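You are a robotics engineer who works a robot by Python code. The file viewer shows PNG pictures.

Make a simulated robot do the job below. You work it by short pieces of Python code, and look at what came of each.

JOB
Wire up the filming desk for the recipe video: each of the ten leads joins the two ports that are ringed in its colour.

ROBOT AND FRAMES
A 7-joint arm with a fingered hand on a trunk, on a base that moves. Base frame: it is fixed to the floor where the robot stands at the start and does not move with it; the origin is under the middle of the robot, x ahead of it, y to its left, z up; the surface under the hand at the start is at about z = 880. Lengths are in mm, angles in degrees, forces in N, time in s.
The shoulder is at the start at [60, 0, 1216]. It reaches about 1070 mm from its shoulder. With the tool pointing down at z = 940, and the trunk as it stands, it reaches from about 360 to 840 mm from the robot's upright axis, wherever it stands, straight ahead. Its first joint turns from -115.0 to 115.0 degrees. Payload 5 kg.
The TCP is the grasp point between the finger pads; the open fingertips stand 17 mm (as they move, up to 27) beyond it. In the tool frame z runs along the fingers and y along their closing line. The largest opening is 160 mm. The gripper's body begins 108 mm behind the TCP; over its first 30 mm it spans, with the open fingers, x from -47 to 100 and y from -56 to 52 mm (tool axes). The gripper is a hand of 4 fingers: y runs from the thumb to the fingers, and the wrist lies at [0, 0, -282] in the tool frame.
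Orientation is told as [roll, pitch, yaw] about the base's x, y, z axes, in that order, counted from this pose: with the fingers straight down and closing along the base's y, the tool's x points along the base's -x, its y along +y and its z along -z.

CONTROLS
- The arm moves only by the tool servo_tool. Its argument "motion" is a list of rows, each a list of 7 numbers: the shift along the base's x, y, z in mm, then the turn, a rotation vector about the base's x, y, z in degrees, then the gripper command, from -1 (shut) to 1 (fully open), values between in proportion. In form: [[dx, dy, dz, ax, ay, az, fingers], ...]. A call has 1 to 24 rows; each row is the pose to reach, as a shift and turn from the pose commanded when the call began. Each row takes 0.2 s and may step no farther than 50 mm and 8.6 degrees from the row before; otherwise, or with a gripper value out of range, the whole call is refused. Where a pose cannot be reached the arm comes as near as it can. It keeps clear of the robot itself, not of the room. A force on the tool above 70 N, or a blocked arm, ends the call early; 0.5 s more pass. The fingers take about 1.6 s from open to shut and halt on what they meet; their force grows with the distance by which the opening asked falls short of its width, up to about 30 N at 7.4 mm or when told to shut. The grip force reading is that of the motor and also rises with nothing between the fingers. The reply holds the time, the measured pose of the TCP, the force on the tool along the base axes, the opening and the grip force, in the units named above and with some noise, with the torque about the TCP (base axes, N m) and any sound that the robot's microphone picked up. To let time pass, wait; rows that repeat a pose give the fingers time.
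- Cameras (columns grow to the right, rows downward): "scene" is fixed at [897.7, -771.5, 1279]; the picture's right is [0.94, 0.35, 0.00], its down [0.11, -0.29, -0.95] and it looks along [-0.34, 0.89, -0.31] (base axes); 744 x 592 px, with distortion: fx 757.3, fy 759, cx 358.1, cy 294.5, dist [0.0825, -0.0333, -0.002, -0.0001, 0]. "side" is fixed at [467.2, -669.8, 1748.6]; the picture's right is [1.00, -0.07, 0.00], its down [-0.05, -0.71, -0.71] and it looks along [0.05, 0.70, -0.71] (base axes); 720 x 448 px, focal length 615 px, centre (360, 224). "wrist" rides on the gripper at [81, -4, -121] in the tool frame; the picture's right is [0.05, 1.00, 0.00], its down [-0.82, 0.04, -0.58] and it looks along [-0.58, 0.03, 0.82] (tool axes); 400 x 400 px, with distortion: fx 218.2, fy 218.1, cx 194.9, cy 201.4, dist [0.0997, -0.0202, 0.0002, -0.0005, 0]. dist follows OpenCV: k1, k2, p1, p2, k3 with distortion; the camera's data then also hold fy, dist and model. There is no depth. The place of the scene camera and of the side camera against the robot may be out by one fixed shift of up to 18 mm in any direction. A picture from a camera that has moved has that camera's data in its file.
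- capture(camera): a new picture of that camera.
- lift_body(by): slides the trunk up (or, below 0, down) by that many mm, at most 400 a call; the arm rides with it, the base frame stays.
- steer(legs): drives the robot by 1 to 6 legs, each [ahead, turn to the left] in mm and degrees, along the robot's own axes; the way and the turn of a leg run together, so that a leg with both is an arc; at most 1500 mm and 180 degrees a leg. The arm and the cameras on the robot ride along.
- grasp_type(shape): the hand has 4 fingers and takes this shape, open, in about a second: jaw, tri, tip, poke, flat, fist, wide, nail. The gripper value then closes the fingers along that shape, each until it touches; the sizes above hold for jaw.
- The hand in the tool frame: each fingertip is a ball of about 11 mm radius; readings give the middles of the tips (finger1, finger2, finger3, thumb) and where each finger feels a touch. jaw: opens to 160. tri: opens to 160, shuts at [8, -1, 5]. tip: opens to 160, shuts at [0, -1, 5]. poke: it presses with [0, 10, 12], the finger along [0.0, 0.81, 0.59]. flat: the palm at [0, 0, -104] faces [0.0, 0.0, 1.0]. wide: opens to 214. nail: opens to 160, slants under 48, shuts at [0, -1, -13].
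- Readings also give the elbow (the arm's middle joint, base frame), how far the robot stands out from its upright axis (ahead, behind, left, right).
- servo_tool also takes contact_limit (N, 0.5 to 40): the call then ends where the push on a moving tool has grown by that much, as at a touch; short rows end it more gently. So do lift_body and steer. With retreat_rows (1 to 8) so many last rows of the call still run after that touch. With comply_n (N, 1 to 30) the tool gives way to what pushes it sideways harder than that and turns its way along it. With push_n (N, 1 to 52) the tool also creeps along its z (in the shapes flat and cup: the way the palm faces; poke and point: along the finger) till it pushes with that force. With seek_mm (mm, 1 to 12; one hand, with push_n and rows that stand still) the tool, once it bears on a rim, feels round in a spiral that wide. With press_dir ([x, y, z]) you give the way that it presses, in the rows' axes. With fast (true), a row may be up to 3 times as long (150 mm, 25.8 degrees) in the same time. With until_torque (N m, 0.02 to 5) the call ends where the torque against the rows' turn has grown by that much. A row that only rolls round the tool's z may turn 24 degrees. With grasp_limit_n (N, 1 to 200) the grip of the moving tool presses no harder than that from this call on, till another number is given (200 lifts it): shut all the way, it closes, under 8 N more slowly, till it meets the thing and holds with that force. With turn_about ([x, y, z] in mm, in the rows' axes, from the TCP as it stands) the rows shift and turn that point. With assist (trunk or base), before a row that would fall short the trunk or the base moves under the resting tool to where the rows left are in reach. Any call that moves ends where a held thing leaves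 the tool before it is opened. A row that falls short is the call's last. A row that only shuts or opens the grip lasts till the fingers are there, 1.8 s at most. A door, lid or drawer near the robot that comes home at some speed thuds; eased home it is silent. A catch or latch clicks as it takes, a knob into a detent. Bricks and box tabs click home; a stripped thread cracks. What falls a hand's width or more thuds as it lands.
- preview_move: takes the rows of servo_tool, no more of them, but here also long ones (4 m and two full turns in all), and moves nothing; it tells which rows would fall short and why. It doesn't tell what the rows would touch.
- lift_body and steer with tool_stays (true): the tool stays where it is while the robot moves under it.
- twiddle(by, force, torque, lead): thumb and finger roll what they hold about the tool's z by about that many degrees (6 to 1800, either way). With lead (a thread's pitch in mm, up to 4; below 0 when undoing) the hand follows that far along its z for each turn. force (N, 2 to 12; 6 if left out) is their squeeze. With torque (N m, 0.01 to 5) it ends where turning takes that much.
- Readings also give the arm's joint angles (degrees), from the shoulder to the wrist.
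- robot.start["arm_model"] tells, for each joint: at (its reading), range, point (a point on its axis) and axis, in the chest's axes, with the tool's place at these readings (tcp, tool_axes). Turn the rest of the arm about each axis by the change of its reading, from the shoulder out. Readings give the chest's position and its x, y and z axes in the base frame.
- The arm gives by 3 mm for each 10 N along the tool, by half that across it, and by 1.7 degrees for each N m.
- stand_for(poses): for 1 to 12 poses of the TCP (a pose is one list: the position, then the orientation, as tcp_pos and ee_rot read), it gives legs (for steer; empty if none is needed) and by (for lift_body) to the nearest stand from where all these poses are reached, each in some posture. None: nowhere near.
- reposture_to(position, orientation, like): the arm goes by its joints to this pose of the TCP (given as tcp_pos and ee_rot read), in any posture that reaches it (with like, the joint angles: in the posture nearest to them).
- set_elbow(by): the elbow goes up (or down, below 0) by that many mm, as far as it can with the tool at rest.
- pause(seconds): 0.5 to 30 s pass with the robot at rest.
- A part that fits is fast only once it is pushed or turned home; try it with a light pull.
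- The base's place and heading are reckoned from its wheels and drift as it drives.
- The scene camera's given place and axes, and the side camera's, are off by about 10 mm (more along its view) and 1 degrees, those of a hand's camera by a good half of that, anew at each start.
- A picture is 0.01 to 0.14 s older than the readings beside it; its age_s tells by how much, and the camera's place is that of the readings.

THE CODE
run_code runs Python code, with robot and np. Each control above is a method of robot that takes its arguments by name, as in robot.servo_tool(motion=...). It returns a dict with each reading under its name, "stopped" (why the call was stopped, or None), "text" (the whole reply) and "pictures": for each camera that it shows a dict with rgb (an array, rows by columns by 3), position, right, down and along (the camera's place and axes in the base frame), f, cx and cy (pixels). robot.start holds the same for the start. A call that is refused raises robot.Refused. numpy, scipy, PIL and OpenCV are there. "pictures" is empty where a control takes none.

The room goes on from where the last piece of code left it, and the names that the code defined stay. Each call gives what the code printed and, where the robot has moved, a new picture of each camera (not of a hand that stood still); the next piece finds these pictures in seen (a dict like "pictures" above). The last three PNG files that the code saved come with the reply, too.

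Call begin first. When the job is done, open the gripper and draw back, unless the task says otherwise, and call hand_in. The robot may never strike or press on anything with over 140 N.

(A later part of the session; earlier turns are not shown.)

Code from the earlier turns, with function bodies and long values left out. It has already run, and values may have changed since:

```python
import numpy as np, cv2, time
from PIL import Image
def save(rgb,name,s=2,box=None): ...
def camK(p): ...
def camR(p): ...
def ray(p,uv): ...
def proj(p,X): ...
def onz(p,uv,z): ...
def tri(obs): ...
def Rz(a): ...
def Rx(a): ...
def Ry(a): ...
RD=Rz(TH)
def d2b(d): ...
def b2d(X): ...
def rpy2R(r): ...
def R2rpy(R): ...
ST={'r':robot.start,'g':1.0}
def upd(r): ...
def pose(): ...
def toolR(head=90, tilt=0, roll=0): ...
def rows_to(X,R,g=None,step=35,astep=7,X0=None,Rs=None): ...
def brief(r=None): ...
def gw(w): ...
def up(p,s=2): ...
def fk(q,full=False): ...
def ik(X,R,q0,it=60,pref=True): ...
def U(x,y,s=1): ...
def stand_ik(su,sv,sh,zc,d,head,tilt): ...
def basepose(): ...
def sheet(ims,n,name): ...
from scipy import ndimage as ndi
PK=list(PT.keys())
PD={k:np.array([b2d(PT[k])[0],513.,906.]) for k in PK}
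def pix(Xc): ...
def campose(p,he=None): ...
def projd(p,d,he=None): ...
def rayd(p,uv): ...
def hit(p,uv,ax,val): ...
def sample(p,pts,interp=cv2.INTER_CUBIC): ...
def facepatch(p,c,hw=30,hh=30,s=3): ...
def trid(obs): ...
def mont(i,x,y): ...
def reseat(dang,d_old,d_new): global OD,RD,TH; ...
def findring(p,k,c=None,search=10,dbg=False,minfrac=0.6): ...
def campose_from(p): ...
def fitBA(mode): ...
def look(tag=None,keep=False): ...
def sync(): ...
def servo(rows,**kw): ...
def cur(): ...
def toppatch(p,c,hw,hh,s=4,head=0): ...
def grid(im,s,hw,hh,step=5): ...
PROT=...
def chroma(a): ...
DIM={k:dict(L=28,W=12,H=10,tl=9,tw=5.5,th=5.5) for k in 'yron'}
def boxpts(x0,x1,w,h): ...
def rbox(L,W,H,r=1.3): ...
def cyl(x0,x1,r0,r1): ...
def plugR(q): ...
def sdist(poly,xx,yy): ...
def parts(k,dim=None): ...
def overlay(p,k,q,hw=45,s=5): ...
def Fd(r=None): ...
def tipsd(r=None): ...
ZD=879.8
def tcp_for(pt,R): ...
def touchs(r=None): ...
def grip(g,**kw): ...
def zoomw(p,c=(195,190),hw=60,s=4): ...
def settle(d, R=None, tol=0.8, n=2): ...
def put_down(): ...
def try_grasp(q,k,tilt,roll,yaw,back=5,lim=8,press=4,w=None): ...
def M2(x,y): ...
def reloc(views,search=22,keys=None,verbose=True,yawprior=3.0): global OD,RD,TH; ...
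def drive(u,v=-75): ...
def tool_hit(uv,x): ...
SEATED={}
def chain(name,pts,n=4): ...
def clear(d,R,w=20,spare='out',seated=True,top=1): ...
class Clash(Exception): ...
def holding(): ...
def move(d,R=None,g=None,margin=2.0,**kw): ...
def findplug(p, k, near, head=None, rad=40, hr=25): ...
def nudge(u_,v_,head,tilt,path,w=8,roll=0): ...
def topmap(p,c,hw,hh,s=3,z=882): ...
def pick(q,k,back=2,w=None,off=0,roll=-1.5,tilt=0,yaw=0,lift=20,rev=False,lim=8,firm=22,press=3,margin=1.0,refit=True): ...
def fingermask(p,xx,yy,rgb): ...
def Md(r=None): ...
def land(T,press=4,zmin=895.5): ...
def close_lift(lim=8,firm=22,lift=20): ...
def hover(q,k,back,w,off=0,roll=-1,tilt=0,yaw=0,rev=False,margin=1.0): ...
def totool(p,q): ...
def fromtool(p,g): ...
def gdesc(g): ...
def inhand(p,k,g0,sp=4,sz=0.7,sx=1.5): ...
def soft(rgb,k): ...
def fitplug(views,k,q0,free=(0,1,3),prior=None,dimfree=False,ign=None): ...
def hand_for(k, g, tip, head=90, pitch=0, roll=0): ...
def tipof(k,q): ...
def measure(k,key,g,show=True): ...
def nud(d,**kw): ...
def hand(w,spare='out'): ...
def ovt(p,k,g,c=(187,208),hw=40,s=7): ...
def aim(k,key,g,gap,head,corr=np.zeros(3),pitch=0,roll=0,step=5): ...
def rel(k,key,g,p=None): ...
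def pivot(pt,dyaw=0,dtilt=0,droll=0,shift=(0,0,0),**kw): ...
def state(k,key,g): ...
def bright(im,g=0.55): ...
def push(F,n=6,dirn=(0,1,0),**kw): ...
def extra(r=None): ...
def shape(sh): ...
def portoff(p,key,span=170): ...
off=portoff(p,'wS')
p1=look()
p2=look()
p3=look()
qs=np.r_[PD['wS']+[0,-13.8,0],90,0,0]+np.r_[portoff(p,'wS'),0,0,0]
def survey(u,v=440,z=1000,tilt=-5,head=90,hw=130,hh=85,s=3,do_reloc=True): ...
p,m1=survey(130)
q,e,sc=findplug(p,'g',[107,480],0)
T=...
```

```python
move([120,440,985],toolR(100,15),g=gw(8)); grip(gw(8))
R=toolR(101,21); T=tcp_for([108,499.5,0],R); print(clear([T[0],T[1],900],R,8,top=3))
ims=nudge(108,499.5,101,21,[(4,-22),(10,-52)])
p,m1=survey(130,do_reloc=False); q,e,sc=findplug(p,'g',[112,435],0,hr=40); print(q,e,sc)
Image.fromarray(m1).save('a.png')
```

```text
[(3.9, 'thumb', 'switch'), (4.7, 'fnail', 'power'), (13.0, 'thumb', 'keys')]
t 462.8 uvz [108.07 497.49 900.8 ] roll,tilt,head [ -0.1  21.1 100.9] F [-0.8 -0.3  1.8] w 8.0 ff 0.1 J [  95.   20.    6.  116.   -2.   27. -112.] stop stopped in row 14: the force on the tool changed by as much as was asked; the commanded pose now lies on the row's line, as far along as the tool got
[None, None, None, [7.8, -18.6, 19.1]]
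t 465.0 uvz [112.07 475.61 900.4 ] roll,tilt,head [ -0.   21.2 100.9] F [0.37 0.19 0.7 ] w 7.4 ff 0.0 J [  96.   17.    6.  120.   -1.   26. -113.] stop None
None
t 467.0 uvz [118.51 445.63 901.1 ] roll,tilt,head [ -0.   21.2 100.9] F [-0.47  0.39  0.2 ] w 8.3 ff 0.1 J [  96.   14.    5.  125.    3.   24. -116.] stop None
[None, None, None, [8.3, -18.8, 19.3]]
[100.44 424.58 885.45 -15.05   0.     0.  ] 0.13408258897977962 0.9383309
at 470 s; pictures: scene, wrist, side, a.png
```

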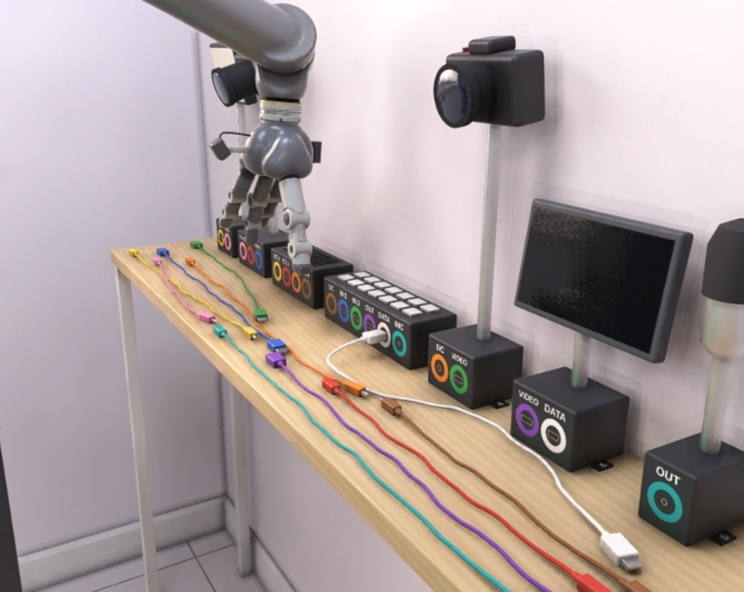

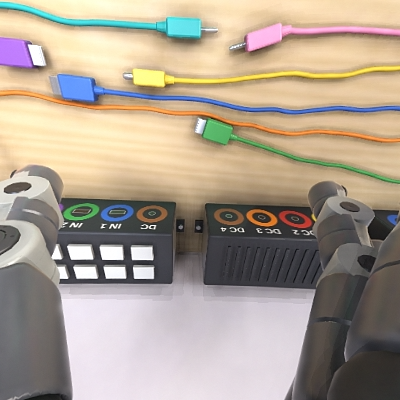

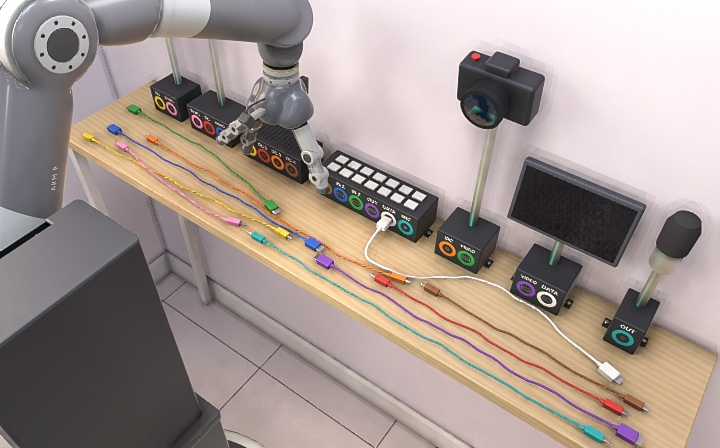

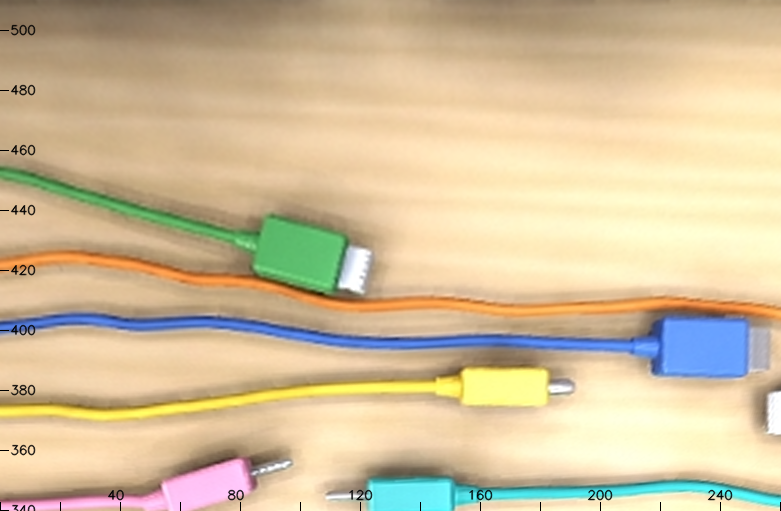

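```python
def obstacles(p,c,hw=150,s=2):
    im=toppatch(p,[c[0],c[1],882],hw,hw,s); ch=chroma(im)
    dd=np.min([np.linalg.norm(ch-chroma(q),axis=-1) for q in PROT['desk']+[(110,90,62),(200,165,115)]],0)
    ob=(dd>0.036); vv=c[1]+hw-np.arange(im.shape[0])/s
    grey=(np.linalg.norm(ch-chroma((100,100,106)),axis=-1)<0.035)&(im.max(-1)<150)
    ob&=~grey; ob&=im.max(-1)>20; ob[vv<321]=False; ob[vv>511]=False
    ob=cv2.morphologyEx(ob.astype(np.uint8),cv2.MORPH_OPEN,np.ones((3,3),np.uint8))
    tall=cv2.morphologyEx(ob,cv2.MORPH_OPEN,cv2.getStructuringElement(cv2.MORPH_ELLIPSE,(9*s+1,9*s+1)))
    D1=ndi.distance_transform_edt(ob==0)/s;D2=ndi.distance_transform_edt(tall==0)/s
    def at(Dm,pts): return ndi.map_coordinates(Dm,[(c[1]+hw-pts[:,1])*s,(pts[:,0]-c[0]+hw)*s],order=1,mode='nearest')
    return im,ob,D1,D2,at,(c,hw,s)
def feet(sh,w):
    h=w/2
    def rect(x,y0,y1): return np.array([[a,b] for a in np.linspace(-x,x,5) for b in np.linspace(y0,y1,max(2,int(abs(y1-y0)/2.5)+1))])
    if sh=='tip': return np.vstack([rect(6,h+8,h+10),rect(7,-h-15,-h-17)]),np.vstack([rect(6,h+10,h+18),rect(7,-h-17,-h-26)])
    return np.vstack([rect(6,h+4,h+17),rect(7,-h-5,-h-22)]),np.vstack([rect(9,h+17,h+44),rect(11,-h-22,-h-50),rect(4,112,130)+[30,0],rect(4,112,130)-[30,0]])
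def plan_land(p,q,k,sh,rev=False,backs=(2,),yaw=0,tilt=0,roll=-1,show=None):
    im,ob,D1,D2,at,(c,hw,s)=obstacles(p,q[:2]); best=None; W=DIM[k]['W']
    hd=q[3]+yaw+(180 if rev else 0); Rh=Rz(hd)[:2,:2]; R=toolR(hd,tilt,roll); sv=ST['r']['shape']; ST['r']['shape']=sh
    try:
      for back in backs:
        for w in np.arange(W+4.5,47,1.5):
            A,B=feet(sh,w)
            for off in np.arange(-6,6.1,1):
                if w/2-abs(off)<W/2+2: continue
                g=q[:2]+plugR(q)[:2,0]*-back+Rh[:,1]*off
                a=A*[-1,1]@Rh.T+g;b=B*[-1,1]@Rh.T+g
                c1=min(at(D1,a).min(),4.0);c2=min(at(D2,b).min(),4.0)
                sc=c1+0.5*c2-0.04*abs(w-W-9)-0.15*abs(off)-0.05*abs(back-backs[0])-(1.5 if a[:,1].min()<323 else 0)
                if best is None or sc>best[0]:
                    cl=clear([g[0],g[1],899 if sh=='tip' else 879],R,w)
                    if cl[0]>1.5: best=(sc,dict(back=back,w=w,off=off),round(c1,1),round(c2,1),cl,a,b)
    finally: ST['r']['shape']=sv
    if best is None: print('no landing'); return None,im
    im=im.copy()
    for pts,col in((best[5],(255,0,0)),(best[6],(0,0,0))):
        for x,y in pts: cv2.circle(im,(int((x-c[0]+hw)*s),int((c[1]+hw-y)*s)),1,col,-1)
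    print('landing',best[1],'cord gap',best[2],'plug gap',best[3],best[4]); return best[1],im
L,im=plan_land(p,q,'g','tip',rev=True,backs=(0,2,4,-2))
grip(gw(L['w']))
for h in (0,-90,-170): move([110,400,1000],toolR(h,0))
brief()
q,T,p1=hover(q,'g',rev=True,**L); ok=land(T); print(ok); brief()
sheet([im[100:500,100:500],zoomw(look(),(190,175),66,3)[:400,:400] if 0 else cv2.resize(zoomw(look(),(190,175),66,3),(400,400))],2,'a.png')
```

```text
landing {'back': 0, 'w': np.float64(46.9), 'off': np.float64(2.0)} cord gap 4.0 plug gap 4.0 (11.3, 'thumb', 'power')
t 481.6 uvz [109.76 400.22 999.4 ] roll,tilt,head [   0.3    0.2 -169.9] F [0.97 0.72 0.  ] w 45.5 ff 0.0 J [ 59.  13. -33. 108. -12.  72. 145.] stop None
refit [-1.25  0.93  0.  ] -0.4 0.3
down [ 97.26 423.3  899.5 ] aim [ 99.21 423.41] F [-0.41  0.17  4.2 ] y of contact 20 [None, [-0.4, 33.1, 18.4], None, None]
True
t 490.8 uvz [ 97.26 423.3  899.5 ] roll,tilt,head [ -0.9  -0.  165. ] F [-0.41  0.17  4.2 ] w 46.3 ff 0.1 J [ 50.  27. -44. 111.   8.  59. 162.] stop None
at 491 s; pictures: scene, wrist, side, a.png
```

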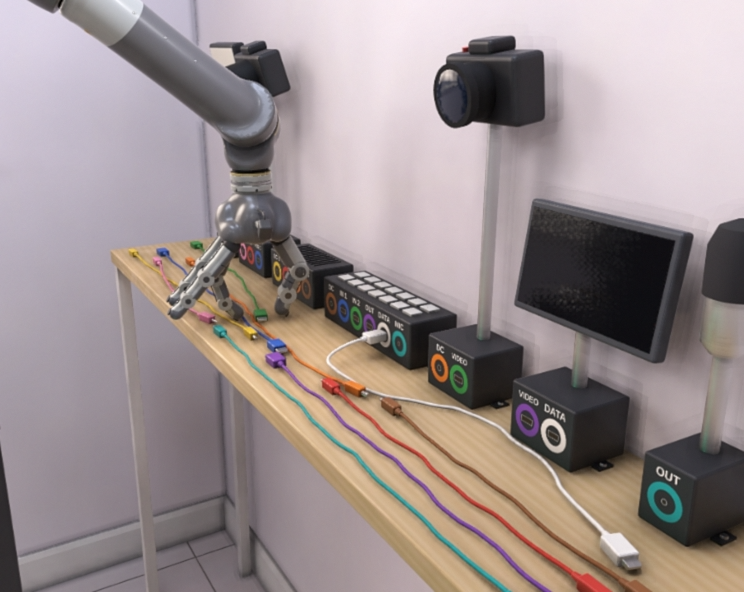

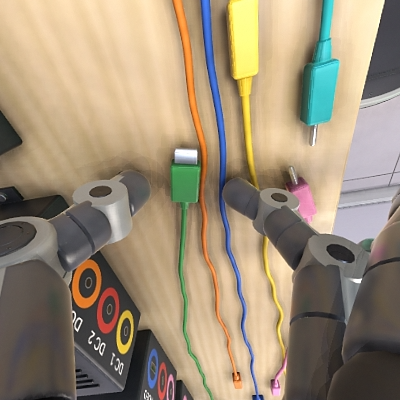

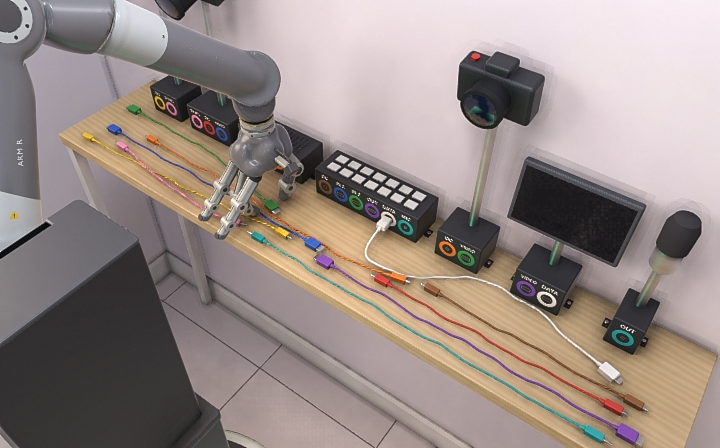

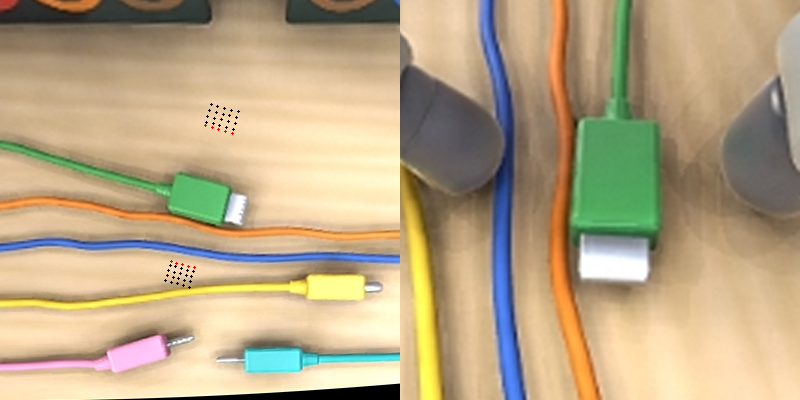

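```python
def plan_land(p,q,k,sh,rev=False,backs=(2,),yaw=0,tilt=0,roll=-1,maxcord=1):
    im,ob,D1,D2,at,(c,hw,s)=obstacles(p,q[:2]); best=None; W=DIM[k]['W']
    oth=(ob*(cv2.dilate((soft(im,k)>0.4).astype(np.uint8),np.ones((5,5),np.uint8))==0)).astype(float)
    hd=q[3]+yaw+(180 if rev else 0); Rh=Rz(hd)[:2,:2]; R=toolR(hd,tilt,roll); sv=ST['r']['shape']; ST['r']['shape']=sh
    try:
      for back in backs:
        g0=q[:2]+plugR(q)[:2,0]*-back; ys=np.arange(W/2,45,0.5); cum={sg:np.cumsum(at(oth,g0+ys[:,None]*sg*Rh[:,1]))*0.5 for sg in(1,-1)}
        for w in np.arange(W+4.5,47,1.5):
            A,B=feet(sh,w)
            for off in np.arange(-6,6.1,1):
                if w/2-abs(off)<W/2+2: continue
                g=g0+Rh[:,1]*off
                sw=[np.interp(w/2+(8 if sh=='tip' else 4)+off,ys,cum[1]),np.interp(w/2+(15 if sh=='tip' else 5)-off,ys,cum[-1])]
                a=A*[-1,1]@Rh.T+g;b=B*[-1,1]@Rh.T+g
                c1=min(at(D1,a).min(),3.5);c2=min(at(D2,b).min(),4.0)
                pen=sum((0 if x<1 else (0.6 if sh=='tip' else 3)) if x<6.5 else 5 for x in sw)
                sc=c1+0.5*c2-0.04*abs(w-W-9)-0.15*abs(off)-0.05*abs(back-backs[0])-(1.5 if a[:,1].min()<323 else 0)-pen
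                if best is None or sc>best[0]:
                    cl=clear([g[0],g[1],899 if sh=='tip' else 879],R,w)
                    if cl[0]>1.5: best=(sc,dict(back=back,w=float(w),off=float(off)),round(c1,1),round(c2,1),cl,a,b,np.array(sw))
    finally: ST['r']['shape']=sv
    if best is None: print('no landing'); return None,im
    im=im.copy()
    for pts,col in((best[5],(255,0,0)),(best[6],(0,0,0))):
        for x,y in pts: cv2.circle(im,(int((x-c[0]+hw)*s),int((c[1]+hw-y)*s)),1,col,-1)
    print('landing',best[1],'cord gap',best[2],'plug gap',best[3],'swept',best[7],best[4]); return best[1],im
nud([0,0,18]); q=np.array([100.44,424.58,885.45,-15.05,0,0])
L,im=plan_land(p,q,'g','tip',rev=True,backs=(0,2,4,-2))
q,T,p1=hover(q,'g',rev=True,**L); ok=land(T); print(ok)
sheet([im[100:500,100:500],cv2.resize(zoomw(look(),(190,175),66,3),(400,400))],2,'a.png')
```

```text
landing {'back': 2, 'w': 24.4, 'off': -1.0} cord gap 2.5 plug gap 4.0 swept [3.75 0.  ] (15.3, 'thumb', 'power')
refit [-1.98 -0.32  0.  ] -0.5 0.29
down [ 97.7  425.68 899.9 ] aim [ 97.25 425.76] F [0.09 1.41 2.  ] y of contact 25 None
False
at 500 s; pictures: scene, wrist, side, a.png
```

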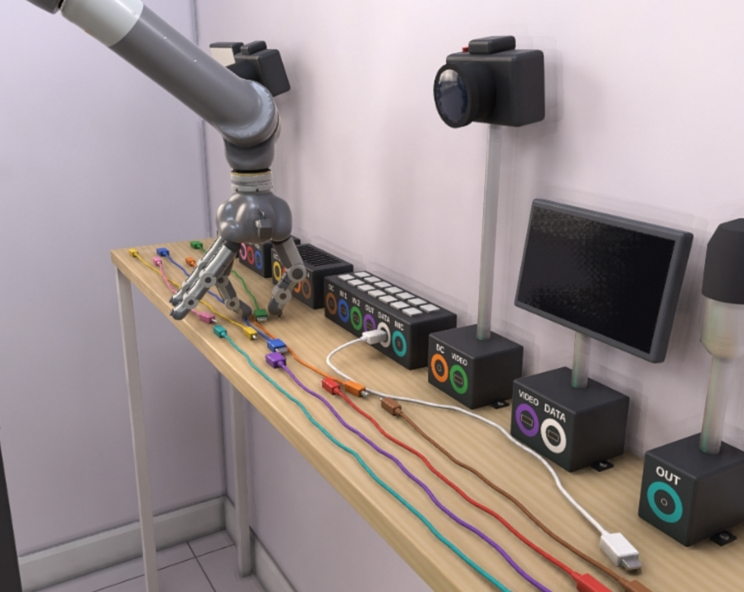

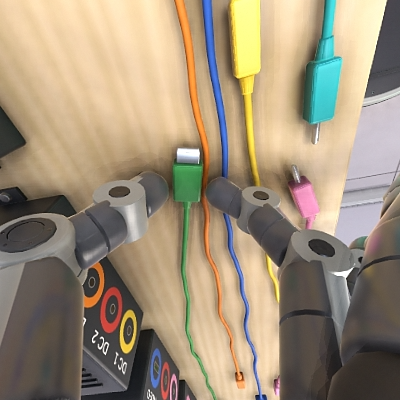

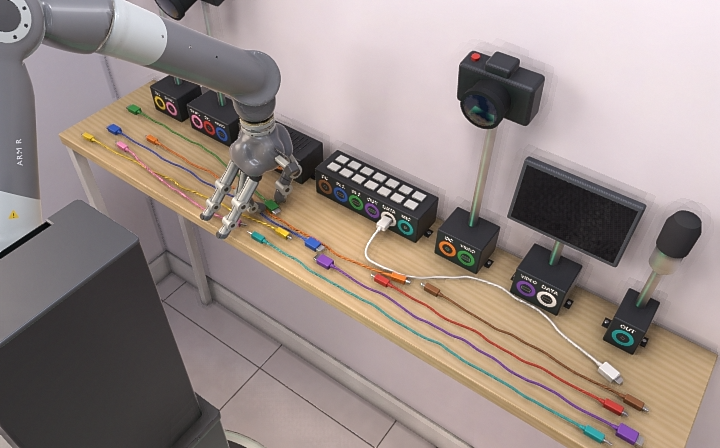

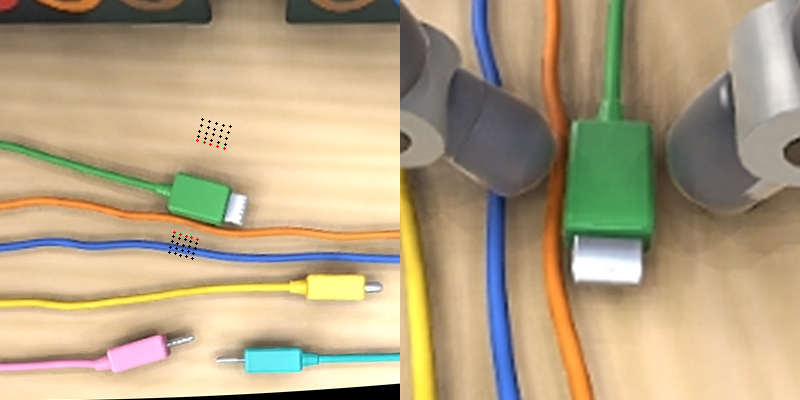

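```python
nud([0,0,-1.2]); ok=close_lift(lim=10,firm=28,lift=16)
def carry(path,step=8,astep=4,margin=2):
    for d,R in path:
        r=move(d,R,step=step,astep=astep,margin=margin)
        if r['stopped']: return False
    return True
def setdown(w,z=None):
    z=z or (899 if ST['r']['shape']=='tip' else 879)
    c=cur(); move([c[0],c[1],z+5],step=4,margin=None); r=move([c[0],c[1],z-4],step=1.2,contact_limit=2.5,quiet=True,margin=None)
    grip(gw(w),grasp_limit_n=200); nud([0,0,30],step=8)
if ok:
    ok=carry([([150,432,917],toolR(200,0)),([200,445,917],toolR(250,0)),([205,450,917],toolR(272,0))]); brief()
    if ok: setdown(27)
p=look(); Image.fromarray(up(p,1.5)).save('a.png')
```

```text
shut 13.5 9.9 [None, [-0.5, 11.4, 7.4], None, [0.7, -8.8, 6.7]] [-1.24 -1.62  4.  ]
t 503.6 uvz [ 98.07 425.87 913.3 ] roll,tilt,head [ -1.   -0.  164.5] F [ 0.58  0.24 -0.1 ] w 10.0 ff 27.6 J [ 48.  26. -47. 110.   7.  61. 163.] stop None
None
STOP stopped in row 1: the held thing left the tool; the commanded pose is now the measured one
t 504.4 uvz [ 97.79 425.89 913.2 ] roll,tilt,head [ -1.   -0.  164.5] F [0.38 0.33 0.1 ] w 0.1 ff 16.0 J [ 48.  26. -47. 110.   7.  61. 163.] stop stopped in row 1: the held thing left the tool; the commanded pose is now the measured one
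at 504 s; pictures: scene, wrist, side, a.png
```

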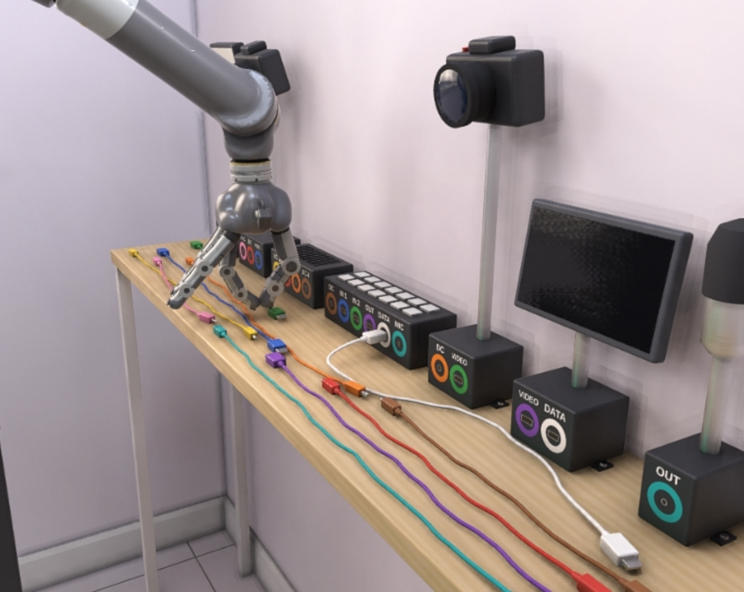

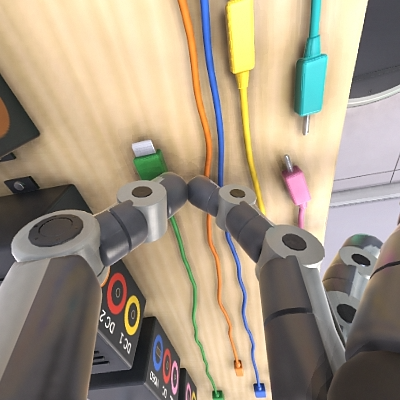

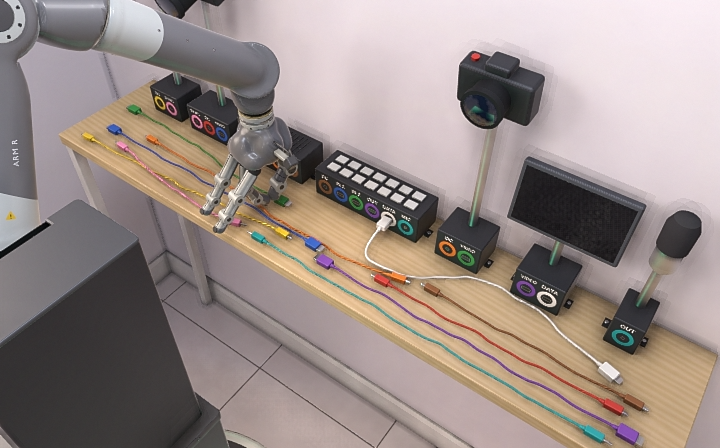

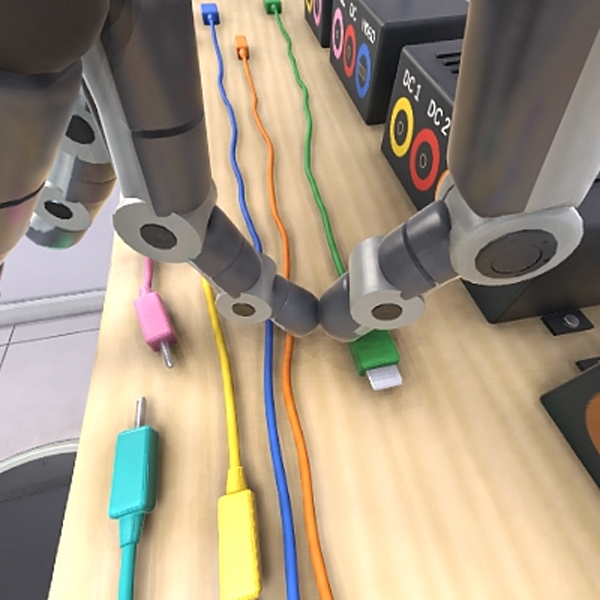

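```python
grip(gw(30),grasp_limit_n=200); move([115,420,985],toolR(175,0)); shape('nail'); grip(gw(90))
p=look(); q,e,sc=findplug(p,'g',[112,447],-5,hr=40); print(q,e,sc)
for yaw in (0,-6): L,im=plan_land(p,q,'g','nail',rev=True,backs=(0,-3,-6,3),roll=0,yaw=yaw)
sheet([im[50:550,50:550],overlay(p,'g',q,50,5)],2,'a.png')
```

```text
[103.63 449.63 885.45   1.03   0.     0.  ] 0.20151125509153356 0.9396491
no landing
no landing
at 509 s; pictures: scene, wrist, side, a.png
```

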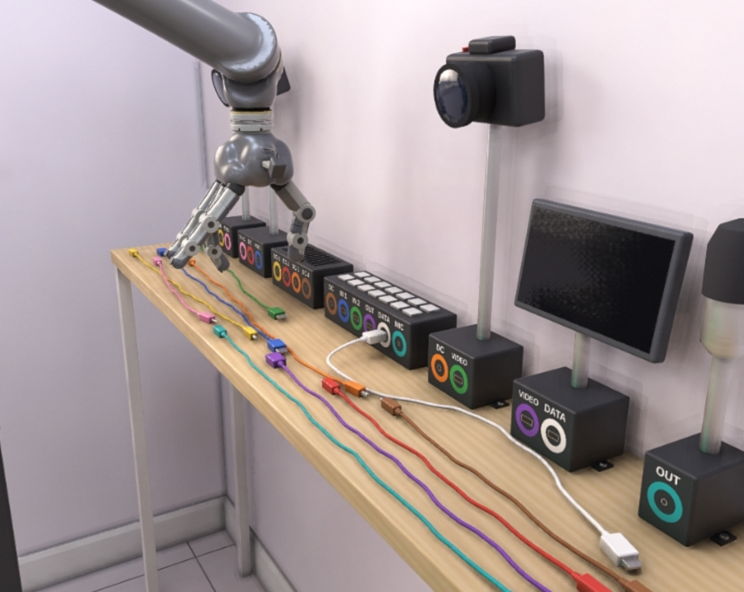

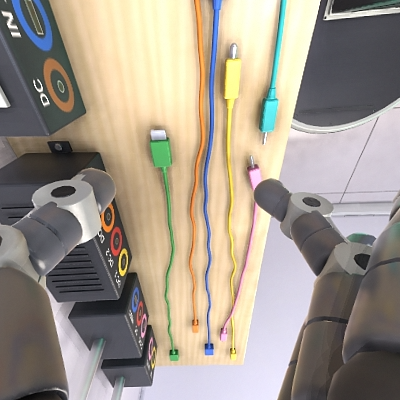

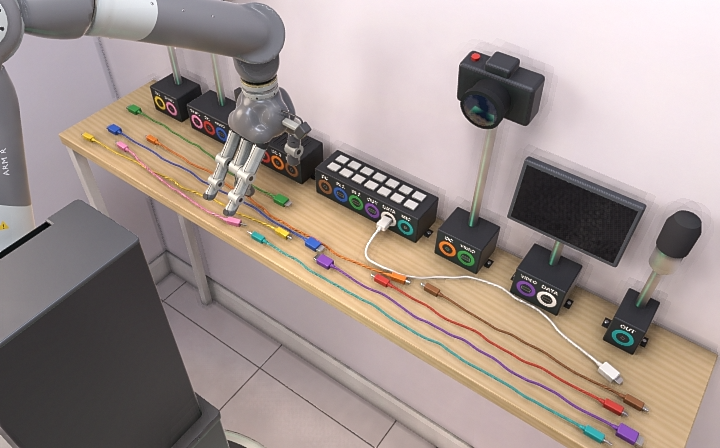

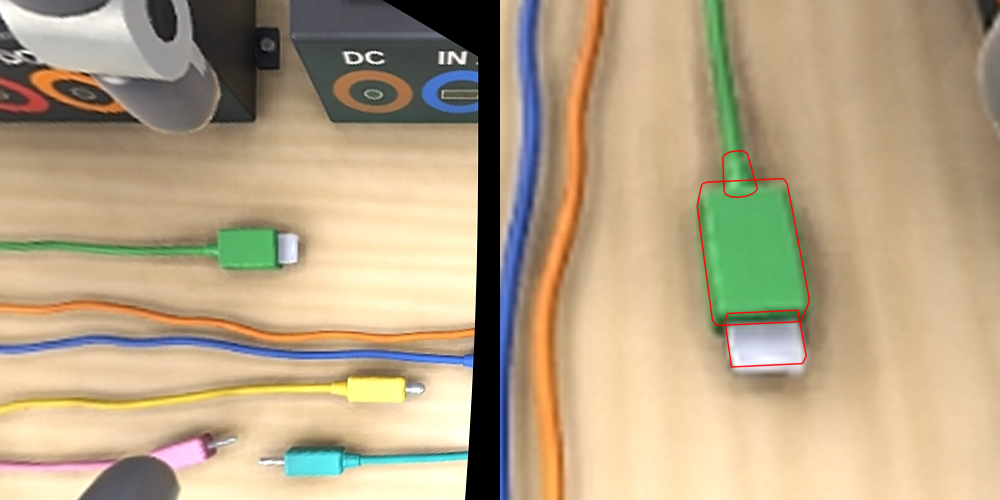

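```python
for yaw in (-10,-13,-16,-19):
    for back in (-3,-6):
        R=toolR(q[3]+180+yaw,0,2.5); g_=q[:3]+plugR(q)@[-back,0,0]; print(yaw,back,clear([g_[0],g_[1],879],R,28,top=2))
```

```text
-10 -3 [(-3.6, 'thumb', 'power'), (14.3, 'thumb', 'switch')]
-10 -6 [(-0.9, 'thumb', 'power'), (11.3, 'thumb', 'switch')]
-13 -3 [(-0.6, 'thumb', 'power'), (10.8, 'thumb', 'switch')]
-13 -6 [(2.2, 'thumb', 'power'), (7.8, 'thumb', 'switch')]
-16 -3 [(2.4, 'thumb', 'power'), (7.3, 'thumb', 'switch')]
-16 -6 [(4.3, 'thumb', 'switch'), (5.2, 'thumb', 'power')]
-19 -3 [(3.9, 'thumb', 'switch'), (5.5, 'thumb', 'power')]
-19 -6 [(0.9, 'thumb', 'switch'), (8.3, 'thumb', 'power')]
at 509 s; pictures: none, as the robot has not moved
```

```python
PINS={'tip':np.array([0,-0.3,4.8]),'nail':np.array([0,-0.8,-7.2])}
def tcp_for(pt,R): return np.asarray(pt,float)-RD.T@R@PINS[ST['r']['shape']]
def nailpick(q,k,back=8,w=None,off=0,roll=0,tilt=0,yaw=0,rev=False,lift=25,margin=1.0,force=25,refit=True):
    w=w or DIM[k]['W']+10
    def geo(q):
        R=toolR(q[3]+yaw+(180 if rev else 0),tilt,roll); gp=q[:3]+plugR(q)@[-back,0,0]+RD.T@R[:,1]*off; return R,tcp_for(gp,R)
    R,T=geo(q)
    if abs(ST['r']['grip_width']-w)>2.5 or ST['r']['finger_force']>1: grip(gw(w),grasp_limit_n=200)
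    move([T[0],T[1],max(cur()[2],930)],R,margin=margin); move([T[0],T[1],900],step=15,margin=margin); settle([T[0],T[1],900])
    p=look()
    if refit:
        q2,e,_=fitplug([p],k,q,ign=fingermask); d=plugR(q).T@(q2[:3]-q[:3]); print('refit',d[:2],round(q2[3]-q[3],1),round(e,2))
        if np.linalg.norm(d)<5 and e<0.33: q=q.copy();q[:3]+=plugR(q)@[d[0]*0.6,d[1],0];q[3]+=0.5*(q2[3]-q[3])
    R,T=geo(q); move([T[0],T[1],888],R,step=6,margin=margin); settle([T[0],T[1],888])
    r=move([cur()[0],cur()[1],874],step=1.2,contact_limit=4,quiet=True,margin=None); nud([0,0,-1.0]); r=upd(robot.pause(seconds=0.5))
    tz=tipsd()[:,2]-ZD; t=touchs(); print('down',b2d(r['tcp_pos']),'F',Fd(),'tips',tz,[None if a is None else a[1] for a in t] if t else None)
    pa=look()
    if tz[3]>16.0 or tz[1]>15.5: print('too high'); return None,[p,pa]
    r=grip(-1,grasp_limit_n=force)
    if r['finger_force']<force*0.6: r=grip(-1)
    pb=look(); print('shut',r['grip_width'],r['finger_force'],touchs())
    qq=q.copy(); qq[3]=q[3]+yaw*0.7; Rt=RD.T@pb['R']; qq[:2]+=(Rt[:,1]*((b2d(pb['X'])+Rt@PINS['nail']-(qq[:3]+plugR(qq)@[-back,0,0]))@Rt[:,1]))[:2]
    qb,e,_=fitplug([pb],k,qq,ign=fingermask); g0=totool(pb,qb)
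    r=nud([0,0,lift],step=5); ok=holding() and not r['stopped']; pc=look()
    if not ok: print('LOST'); return None,[pa,pb,pc]
    g1,q1,e1=inhand(pc,k,g0,sp=3,sz=0.35,sx=1.0); print('on desk:',gdesc(g0),'%.2f'%e); print('lifted :',gdesc(g1),'%.2f'%e1,'w',ST['r']['grip_width'],touchs())
    return (g0,g1),[pa,pb,pc]
def showpick(res,ims,k,name='a.png'):
    if res: sheet([zoomw(ims[0],(187,208),80,2)[:320,:320].repeat(1,0)if 0 else cv2.resize(zoomw(ims[0],(187,208),80,3),(400,400)),ovt(ims[1],k,res[0],s=5),ovt(ims[2],k,res[1],s=5)],3,name)
    else: sheet([cv2.resize(zoomw(a,(187,208),80,3),(400,400)) for a in ims],3,name)
res,ims=nailpick(q,'g',back=-4.5,w=29,roll=2.5,yaw=-15,rev=True); brief(); showpick(res,ims,'g')
```

```text
refit [-0.09  0.73] -0.5 0.35
down [108.48 449.2  880.3 ] F [ 0.25 -0.44  3.3 ] tips [20.66 13.22 18.05 13.24] [None, None, None, -27.9]
shut 16.5 25.0 [None, [-2.8, 7.5, -9.8], [-25.8, 112.1, -6.0], [3.0, -12.1, -12.0]]
on desk: centre(tool) [-5.64 -1.48 -7.3 ] yaw -171.7 pitchup 0.4 roll 2.5 0.43
lifted : centre(tool) [-4.89 -1.61 -5.68] yaw -177.5 pitchup 18.3 roll 4.4 0.26 w 12.2 [None, [-2.2, 7.7, -9.8], None, [2.1, -10.3, -9.8]]
t 521.7 uvz [107.08 448.52 905.  ] roll,tilt,head [  2.6  -0.  166. ] F [-0.55  0.32  0.2 ] w 12.2 ff 24.7 J [ 53.  33. -46. 103.   8.  69. 155.] stop None
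at 522 s; pictures: scene, wrist, side, a.png
```

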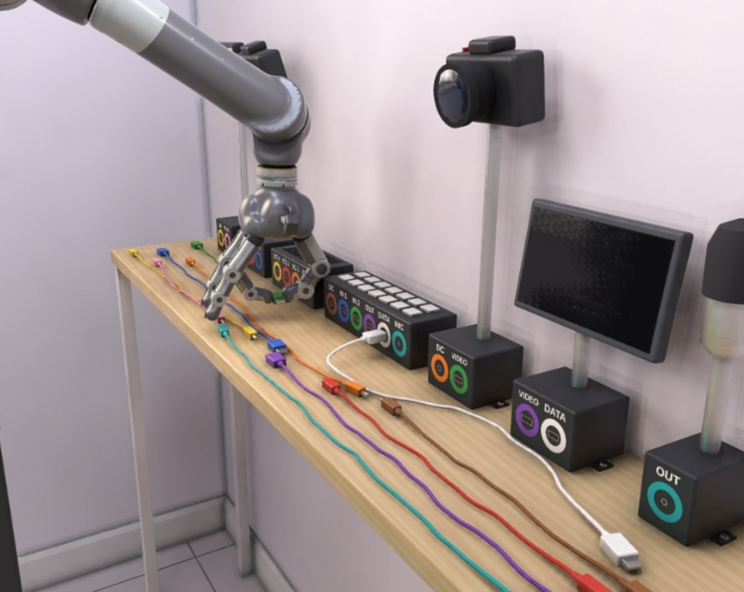

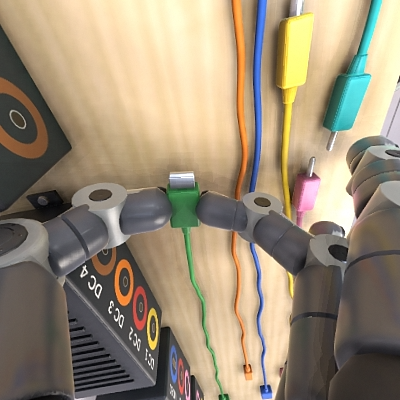

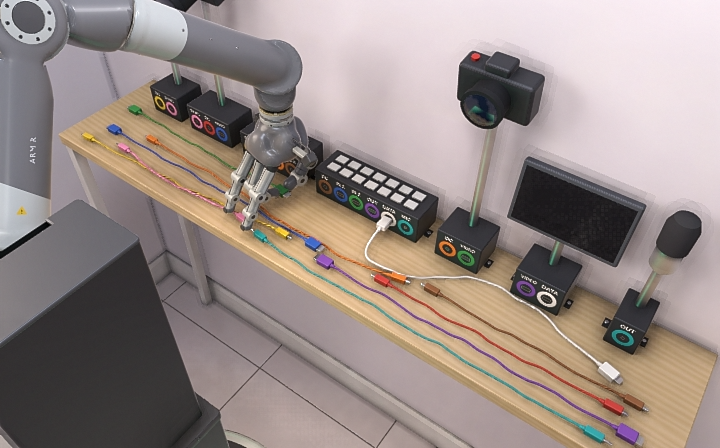

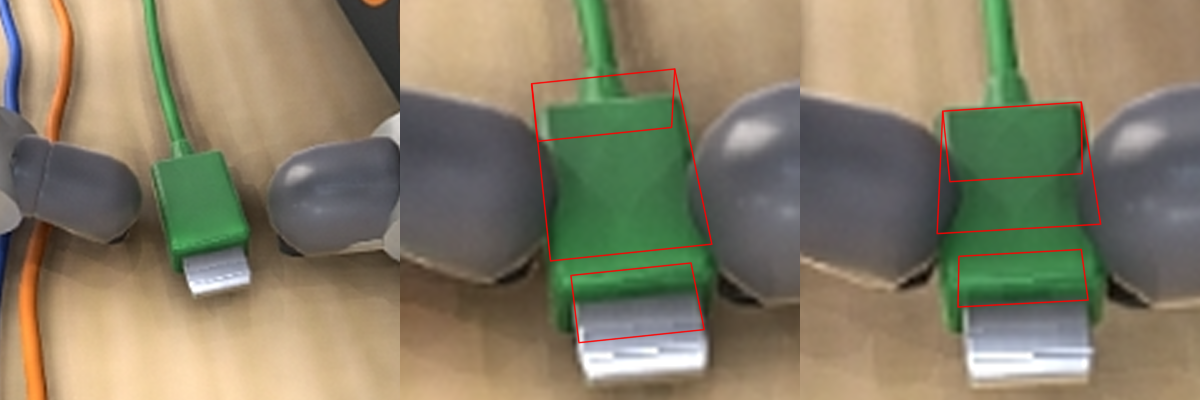

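```python
ok=carry([([118,428,918],toolR(172,0)),([150,432,918],toolR(215,0)),([165,455,918],toolR(255,0)),([165,468,918],toolR(272,0))],step=12,astep=6); brief()
if ok: setdown(29)
move([165,440,1000],toolR(270,0))
for h in (0,60): move([165,430,1000],toolR(h,0))
p,m1=survey(150); q,e,sc=findplug(p,'g',[165,465],90,hr=40); print(q,e,sc)
Image.fromarray(m1).save('a.png')
```

```text
Traceback (most recent call last):
  File "code76", line 2, in <module>
    ok=carry([([118,428,918],toolR(172,0)),([150,432,918],toolR(215,0)),([165,455,918],toolR(255,0)),([165,468,918],toolR(272,0))],step=12,astep=6); brief()
  File "code72", line 5, in carry
    r=move(d,R,step=step,astep=astep,margin=margin)
  File "code33", line 43, in move
    if c[0]<min(margin,st-0.3): raise Clash((round(t,2),c))
                                ^^^^^^^^^^^^^^^^^^^^^^^^^^^
Clash: (np.float64(1.0), (0.4, 'f1', 'switch'))
at 527 s; pictures: scene, wrist, side
```

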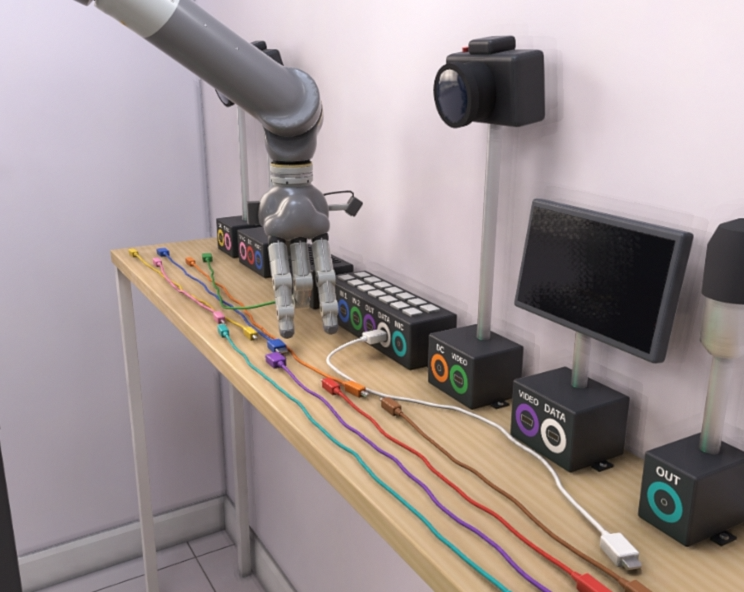

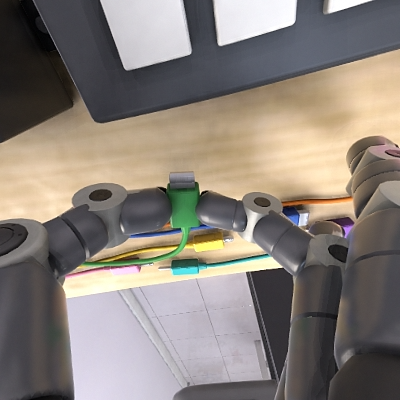

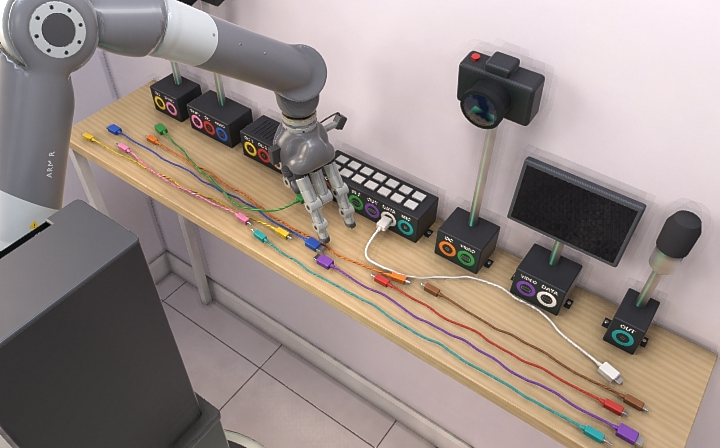

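```python
ok=carry([([170,464,918],toolR(267,0))]); brief()
if ok: setdown(29)
move([165,440,1000],toolR(270,0))
for h in (0,60): move([165,430,1000],toolR(h,0))
p,m1=survey(150); q,e,sc=findplug(p,'g',[165,465],90,hr=40); print(q,e,sc)
Image.fromarray(m1).save('a.png')
```

```text
t 527.7 uvz [170.37 463.52 917.1 ] roll,tilt,head [  0.   -0.  -92.9] F [-0.01 -0.14  0.3 ] w 12.1 ff 25.4 J [ 75.  27. -25. 101.  -4.  64.  60.] stop None
SHORT 5.1 1.3
SHORT 4.3 1.5
reloc [-0.04 -0.91 -0.07] ['rP', 'oP', 'nP', 'nS', 'bS', 'gS', 'vS'] rms 0.11 base [190.28 -72.69 180.17]
[180.81 468.37 885.45  61.64   0.     0.  ] 0.11031543628487549 0.92605114
at 542 s; pictures: scene, wrist, side, a.png
```

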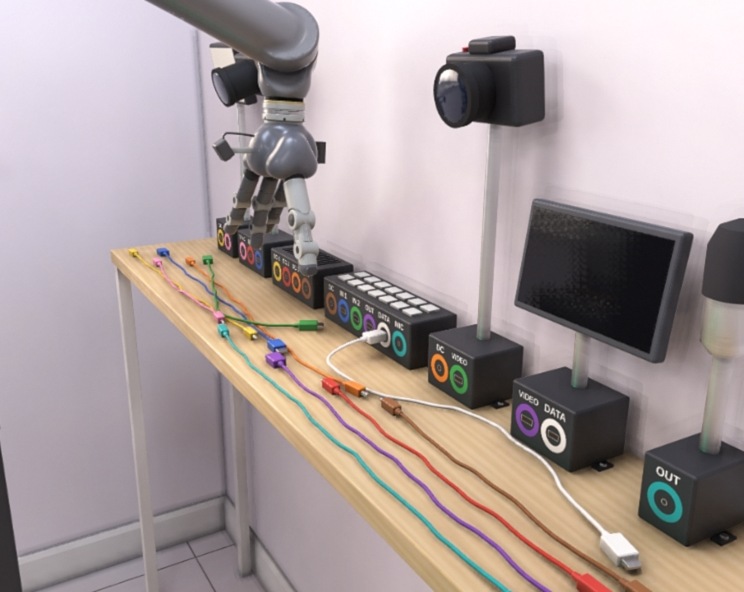

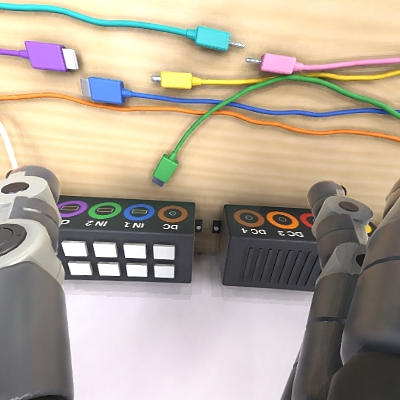

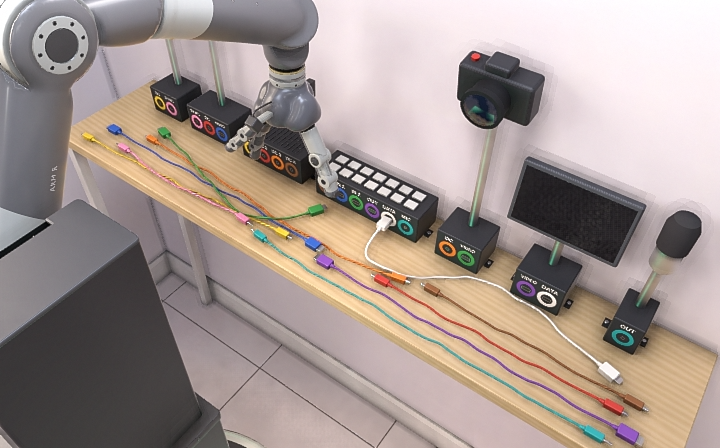

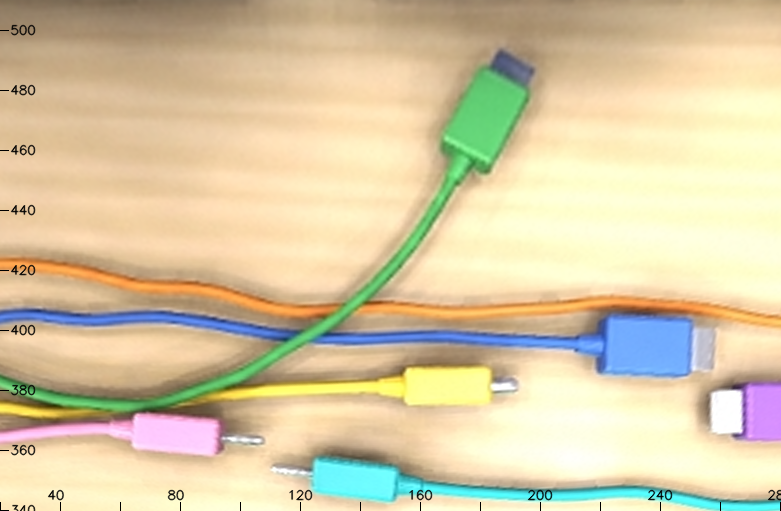

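```python
def square(q,k,head,back=1,w=None,tilt=0,roll=2.5,margin=1.0):
    # turn a lying plug to `head` by closing the nails on its middle; leaves the fingers loosely round it
    W=DIM[k]['W']; a=np.radians(abs((head-q[3]+180)%360-180)); w=w or W/np.cos(a)+15*np.tan(a)+8
    R=toolR(head,tilt,roll); T=tcp_for(q[:3]+plugR(q)@[-back,0,0],R)
    grip(gw(w),grasp_limit_n=200); move([T[0],T[1],max(cur()[2],930)],R,margin=margin); move([T[0],T[1],890],step=12,margin=margin); settle([T[0],T[1],890])
    r=move([cur()[0],cur()[1],874],step=1.5,contact_limit=3,quiet=True,margin=None); print('down',b2d(r['tcp_pos']),tipsd()[:,2]-ZD)
    r=grip(-1,grasp_limit_n=25)
    if r['finger_force']<15: r=grip(-1)
    print('shut',r['grip_width'],touchs())
    grip(gw(W+4),grasp_limit_n=200); nud([0,0,1.5]); p=look()
    q0=q.copy(); q0[3]=head-0.25*((head-q[3]+180)%360-180); q1,e,_=fitplug([p],k,q0,ign=fingermask); print('squared',q1,round(e,2)); return q1,p
def regrip(q,k,head,back=8.5,tilt=0,roll=0,force=25,lift=25):
    R=toolR(head,tilt,roll); Rt=RD.T@R; gp=q[:3]+plugR(q)@[-back,0,0]
    c=b2d(pose()[0])+Rt@PINS['nail']; gp=gp+Rt[:,1]*((c-gp)@Rt[:,1])*0.5
    T=tcp_for(gp,R); z=b2d(pose()[0])[2]
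    move([T[0],T[1],z+1],R,step=3,astep=3,margin=1); settle([T[0],T[1],z+1],n=1)
    r=move([cur()[0],cur()[1],874],step=1,contact_limit=3,quiet=True,margin=None); nud([0,0,-1.0]); r=upd(robot.pause(seconds=0.5)); t=touchs()
    print('down',b2d(r['tcp_pos']),'F',Fd(),'tips',tipsd()[:,2]-ZD,[None if a is None else a[1] for a in t] if t else None); pa=look()
    r=grip(-1,grasp_limit_n=force)
    if r['finger_force']<force*0.6: r=grip(-1)
    pb=look(); print('shut',r['grip_width'],r['finger_force'],touchs())
    qq=q.copy(); qq[3]=head; qq[:2]=(b2d(pb['X'])+Rt@PINS['nail']+Rz(head)@[back,0,0])[:2]
    qb,e,_=fitplug([pb],k,qq,ign=fingermask); g0=totool(pb,qb)
    r=nud([0,0,lift],step=5); ok=holding() and not r['stopped']; pc=look()
    if not ok: print('LOST'); return None,[pa,pb,pc]
    g1,q1,e1=inhand(pc,k,g0,sp=3,sz=0.35,sx=1.0); print('on desk:',gdesc(g0),'%.2f'%e); print('lifted :',gdesc(g1),'%.2f'%e1,'w',ST['r']['grip_width'],touchs())
    return (g0,g1),[pa,pb,pc]
move([175,455,975],toolR(88,10),g=gw(38))
q1,p1=square(q,'g',88,tilt=13,roll=3)
Image.fromarray(overlay(p1,'g',q1,50,5)).save('b.png')
```

```text
down [180.48 468.05 880.5 ] [12.33 12.81 25.64 13.43]
shut 15.9 [[32.1, 121.6, -3.6], [2.6, 7.3, -9.1], None, [-3.6, -12.8, -9.5]]
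squared [183.08 465.36 885.45  68.21   0.     0.  ] 0.28
at 554 s; pictures: scene, wrist, side, b.png
```

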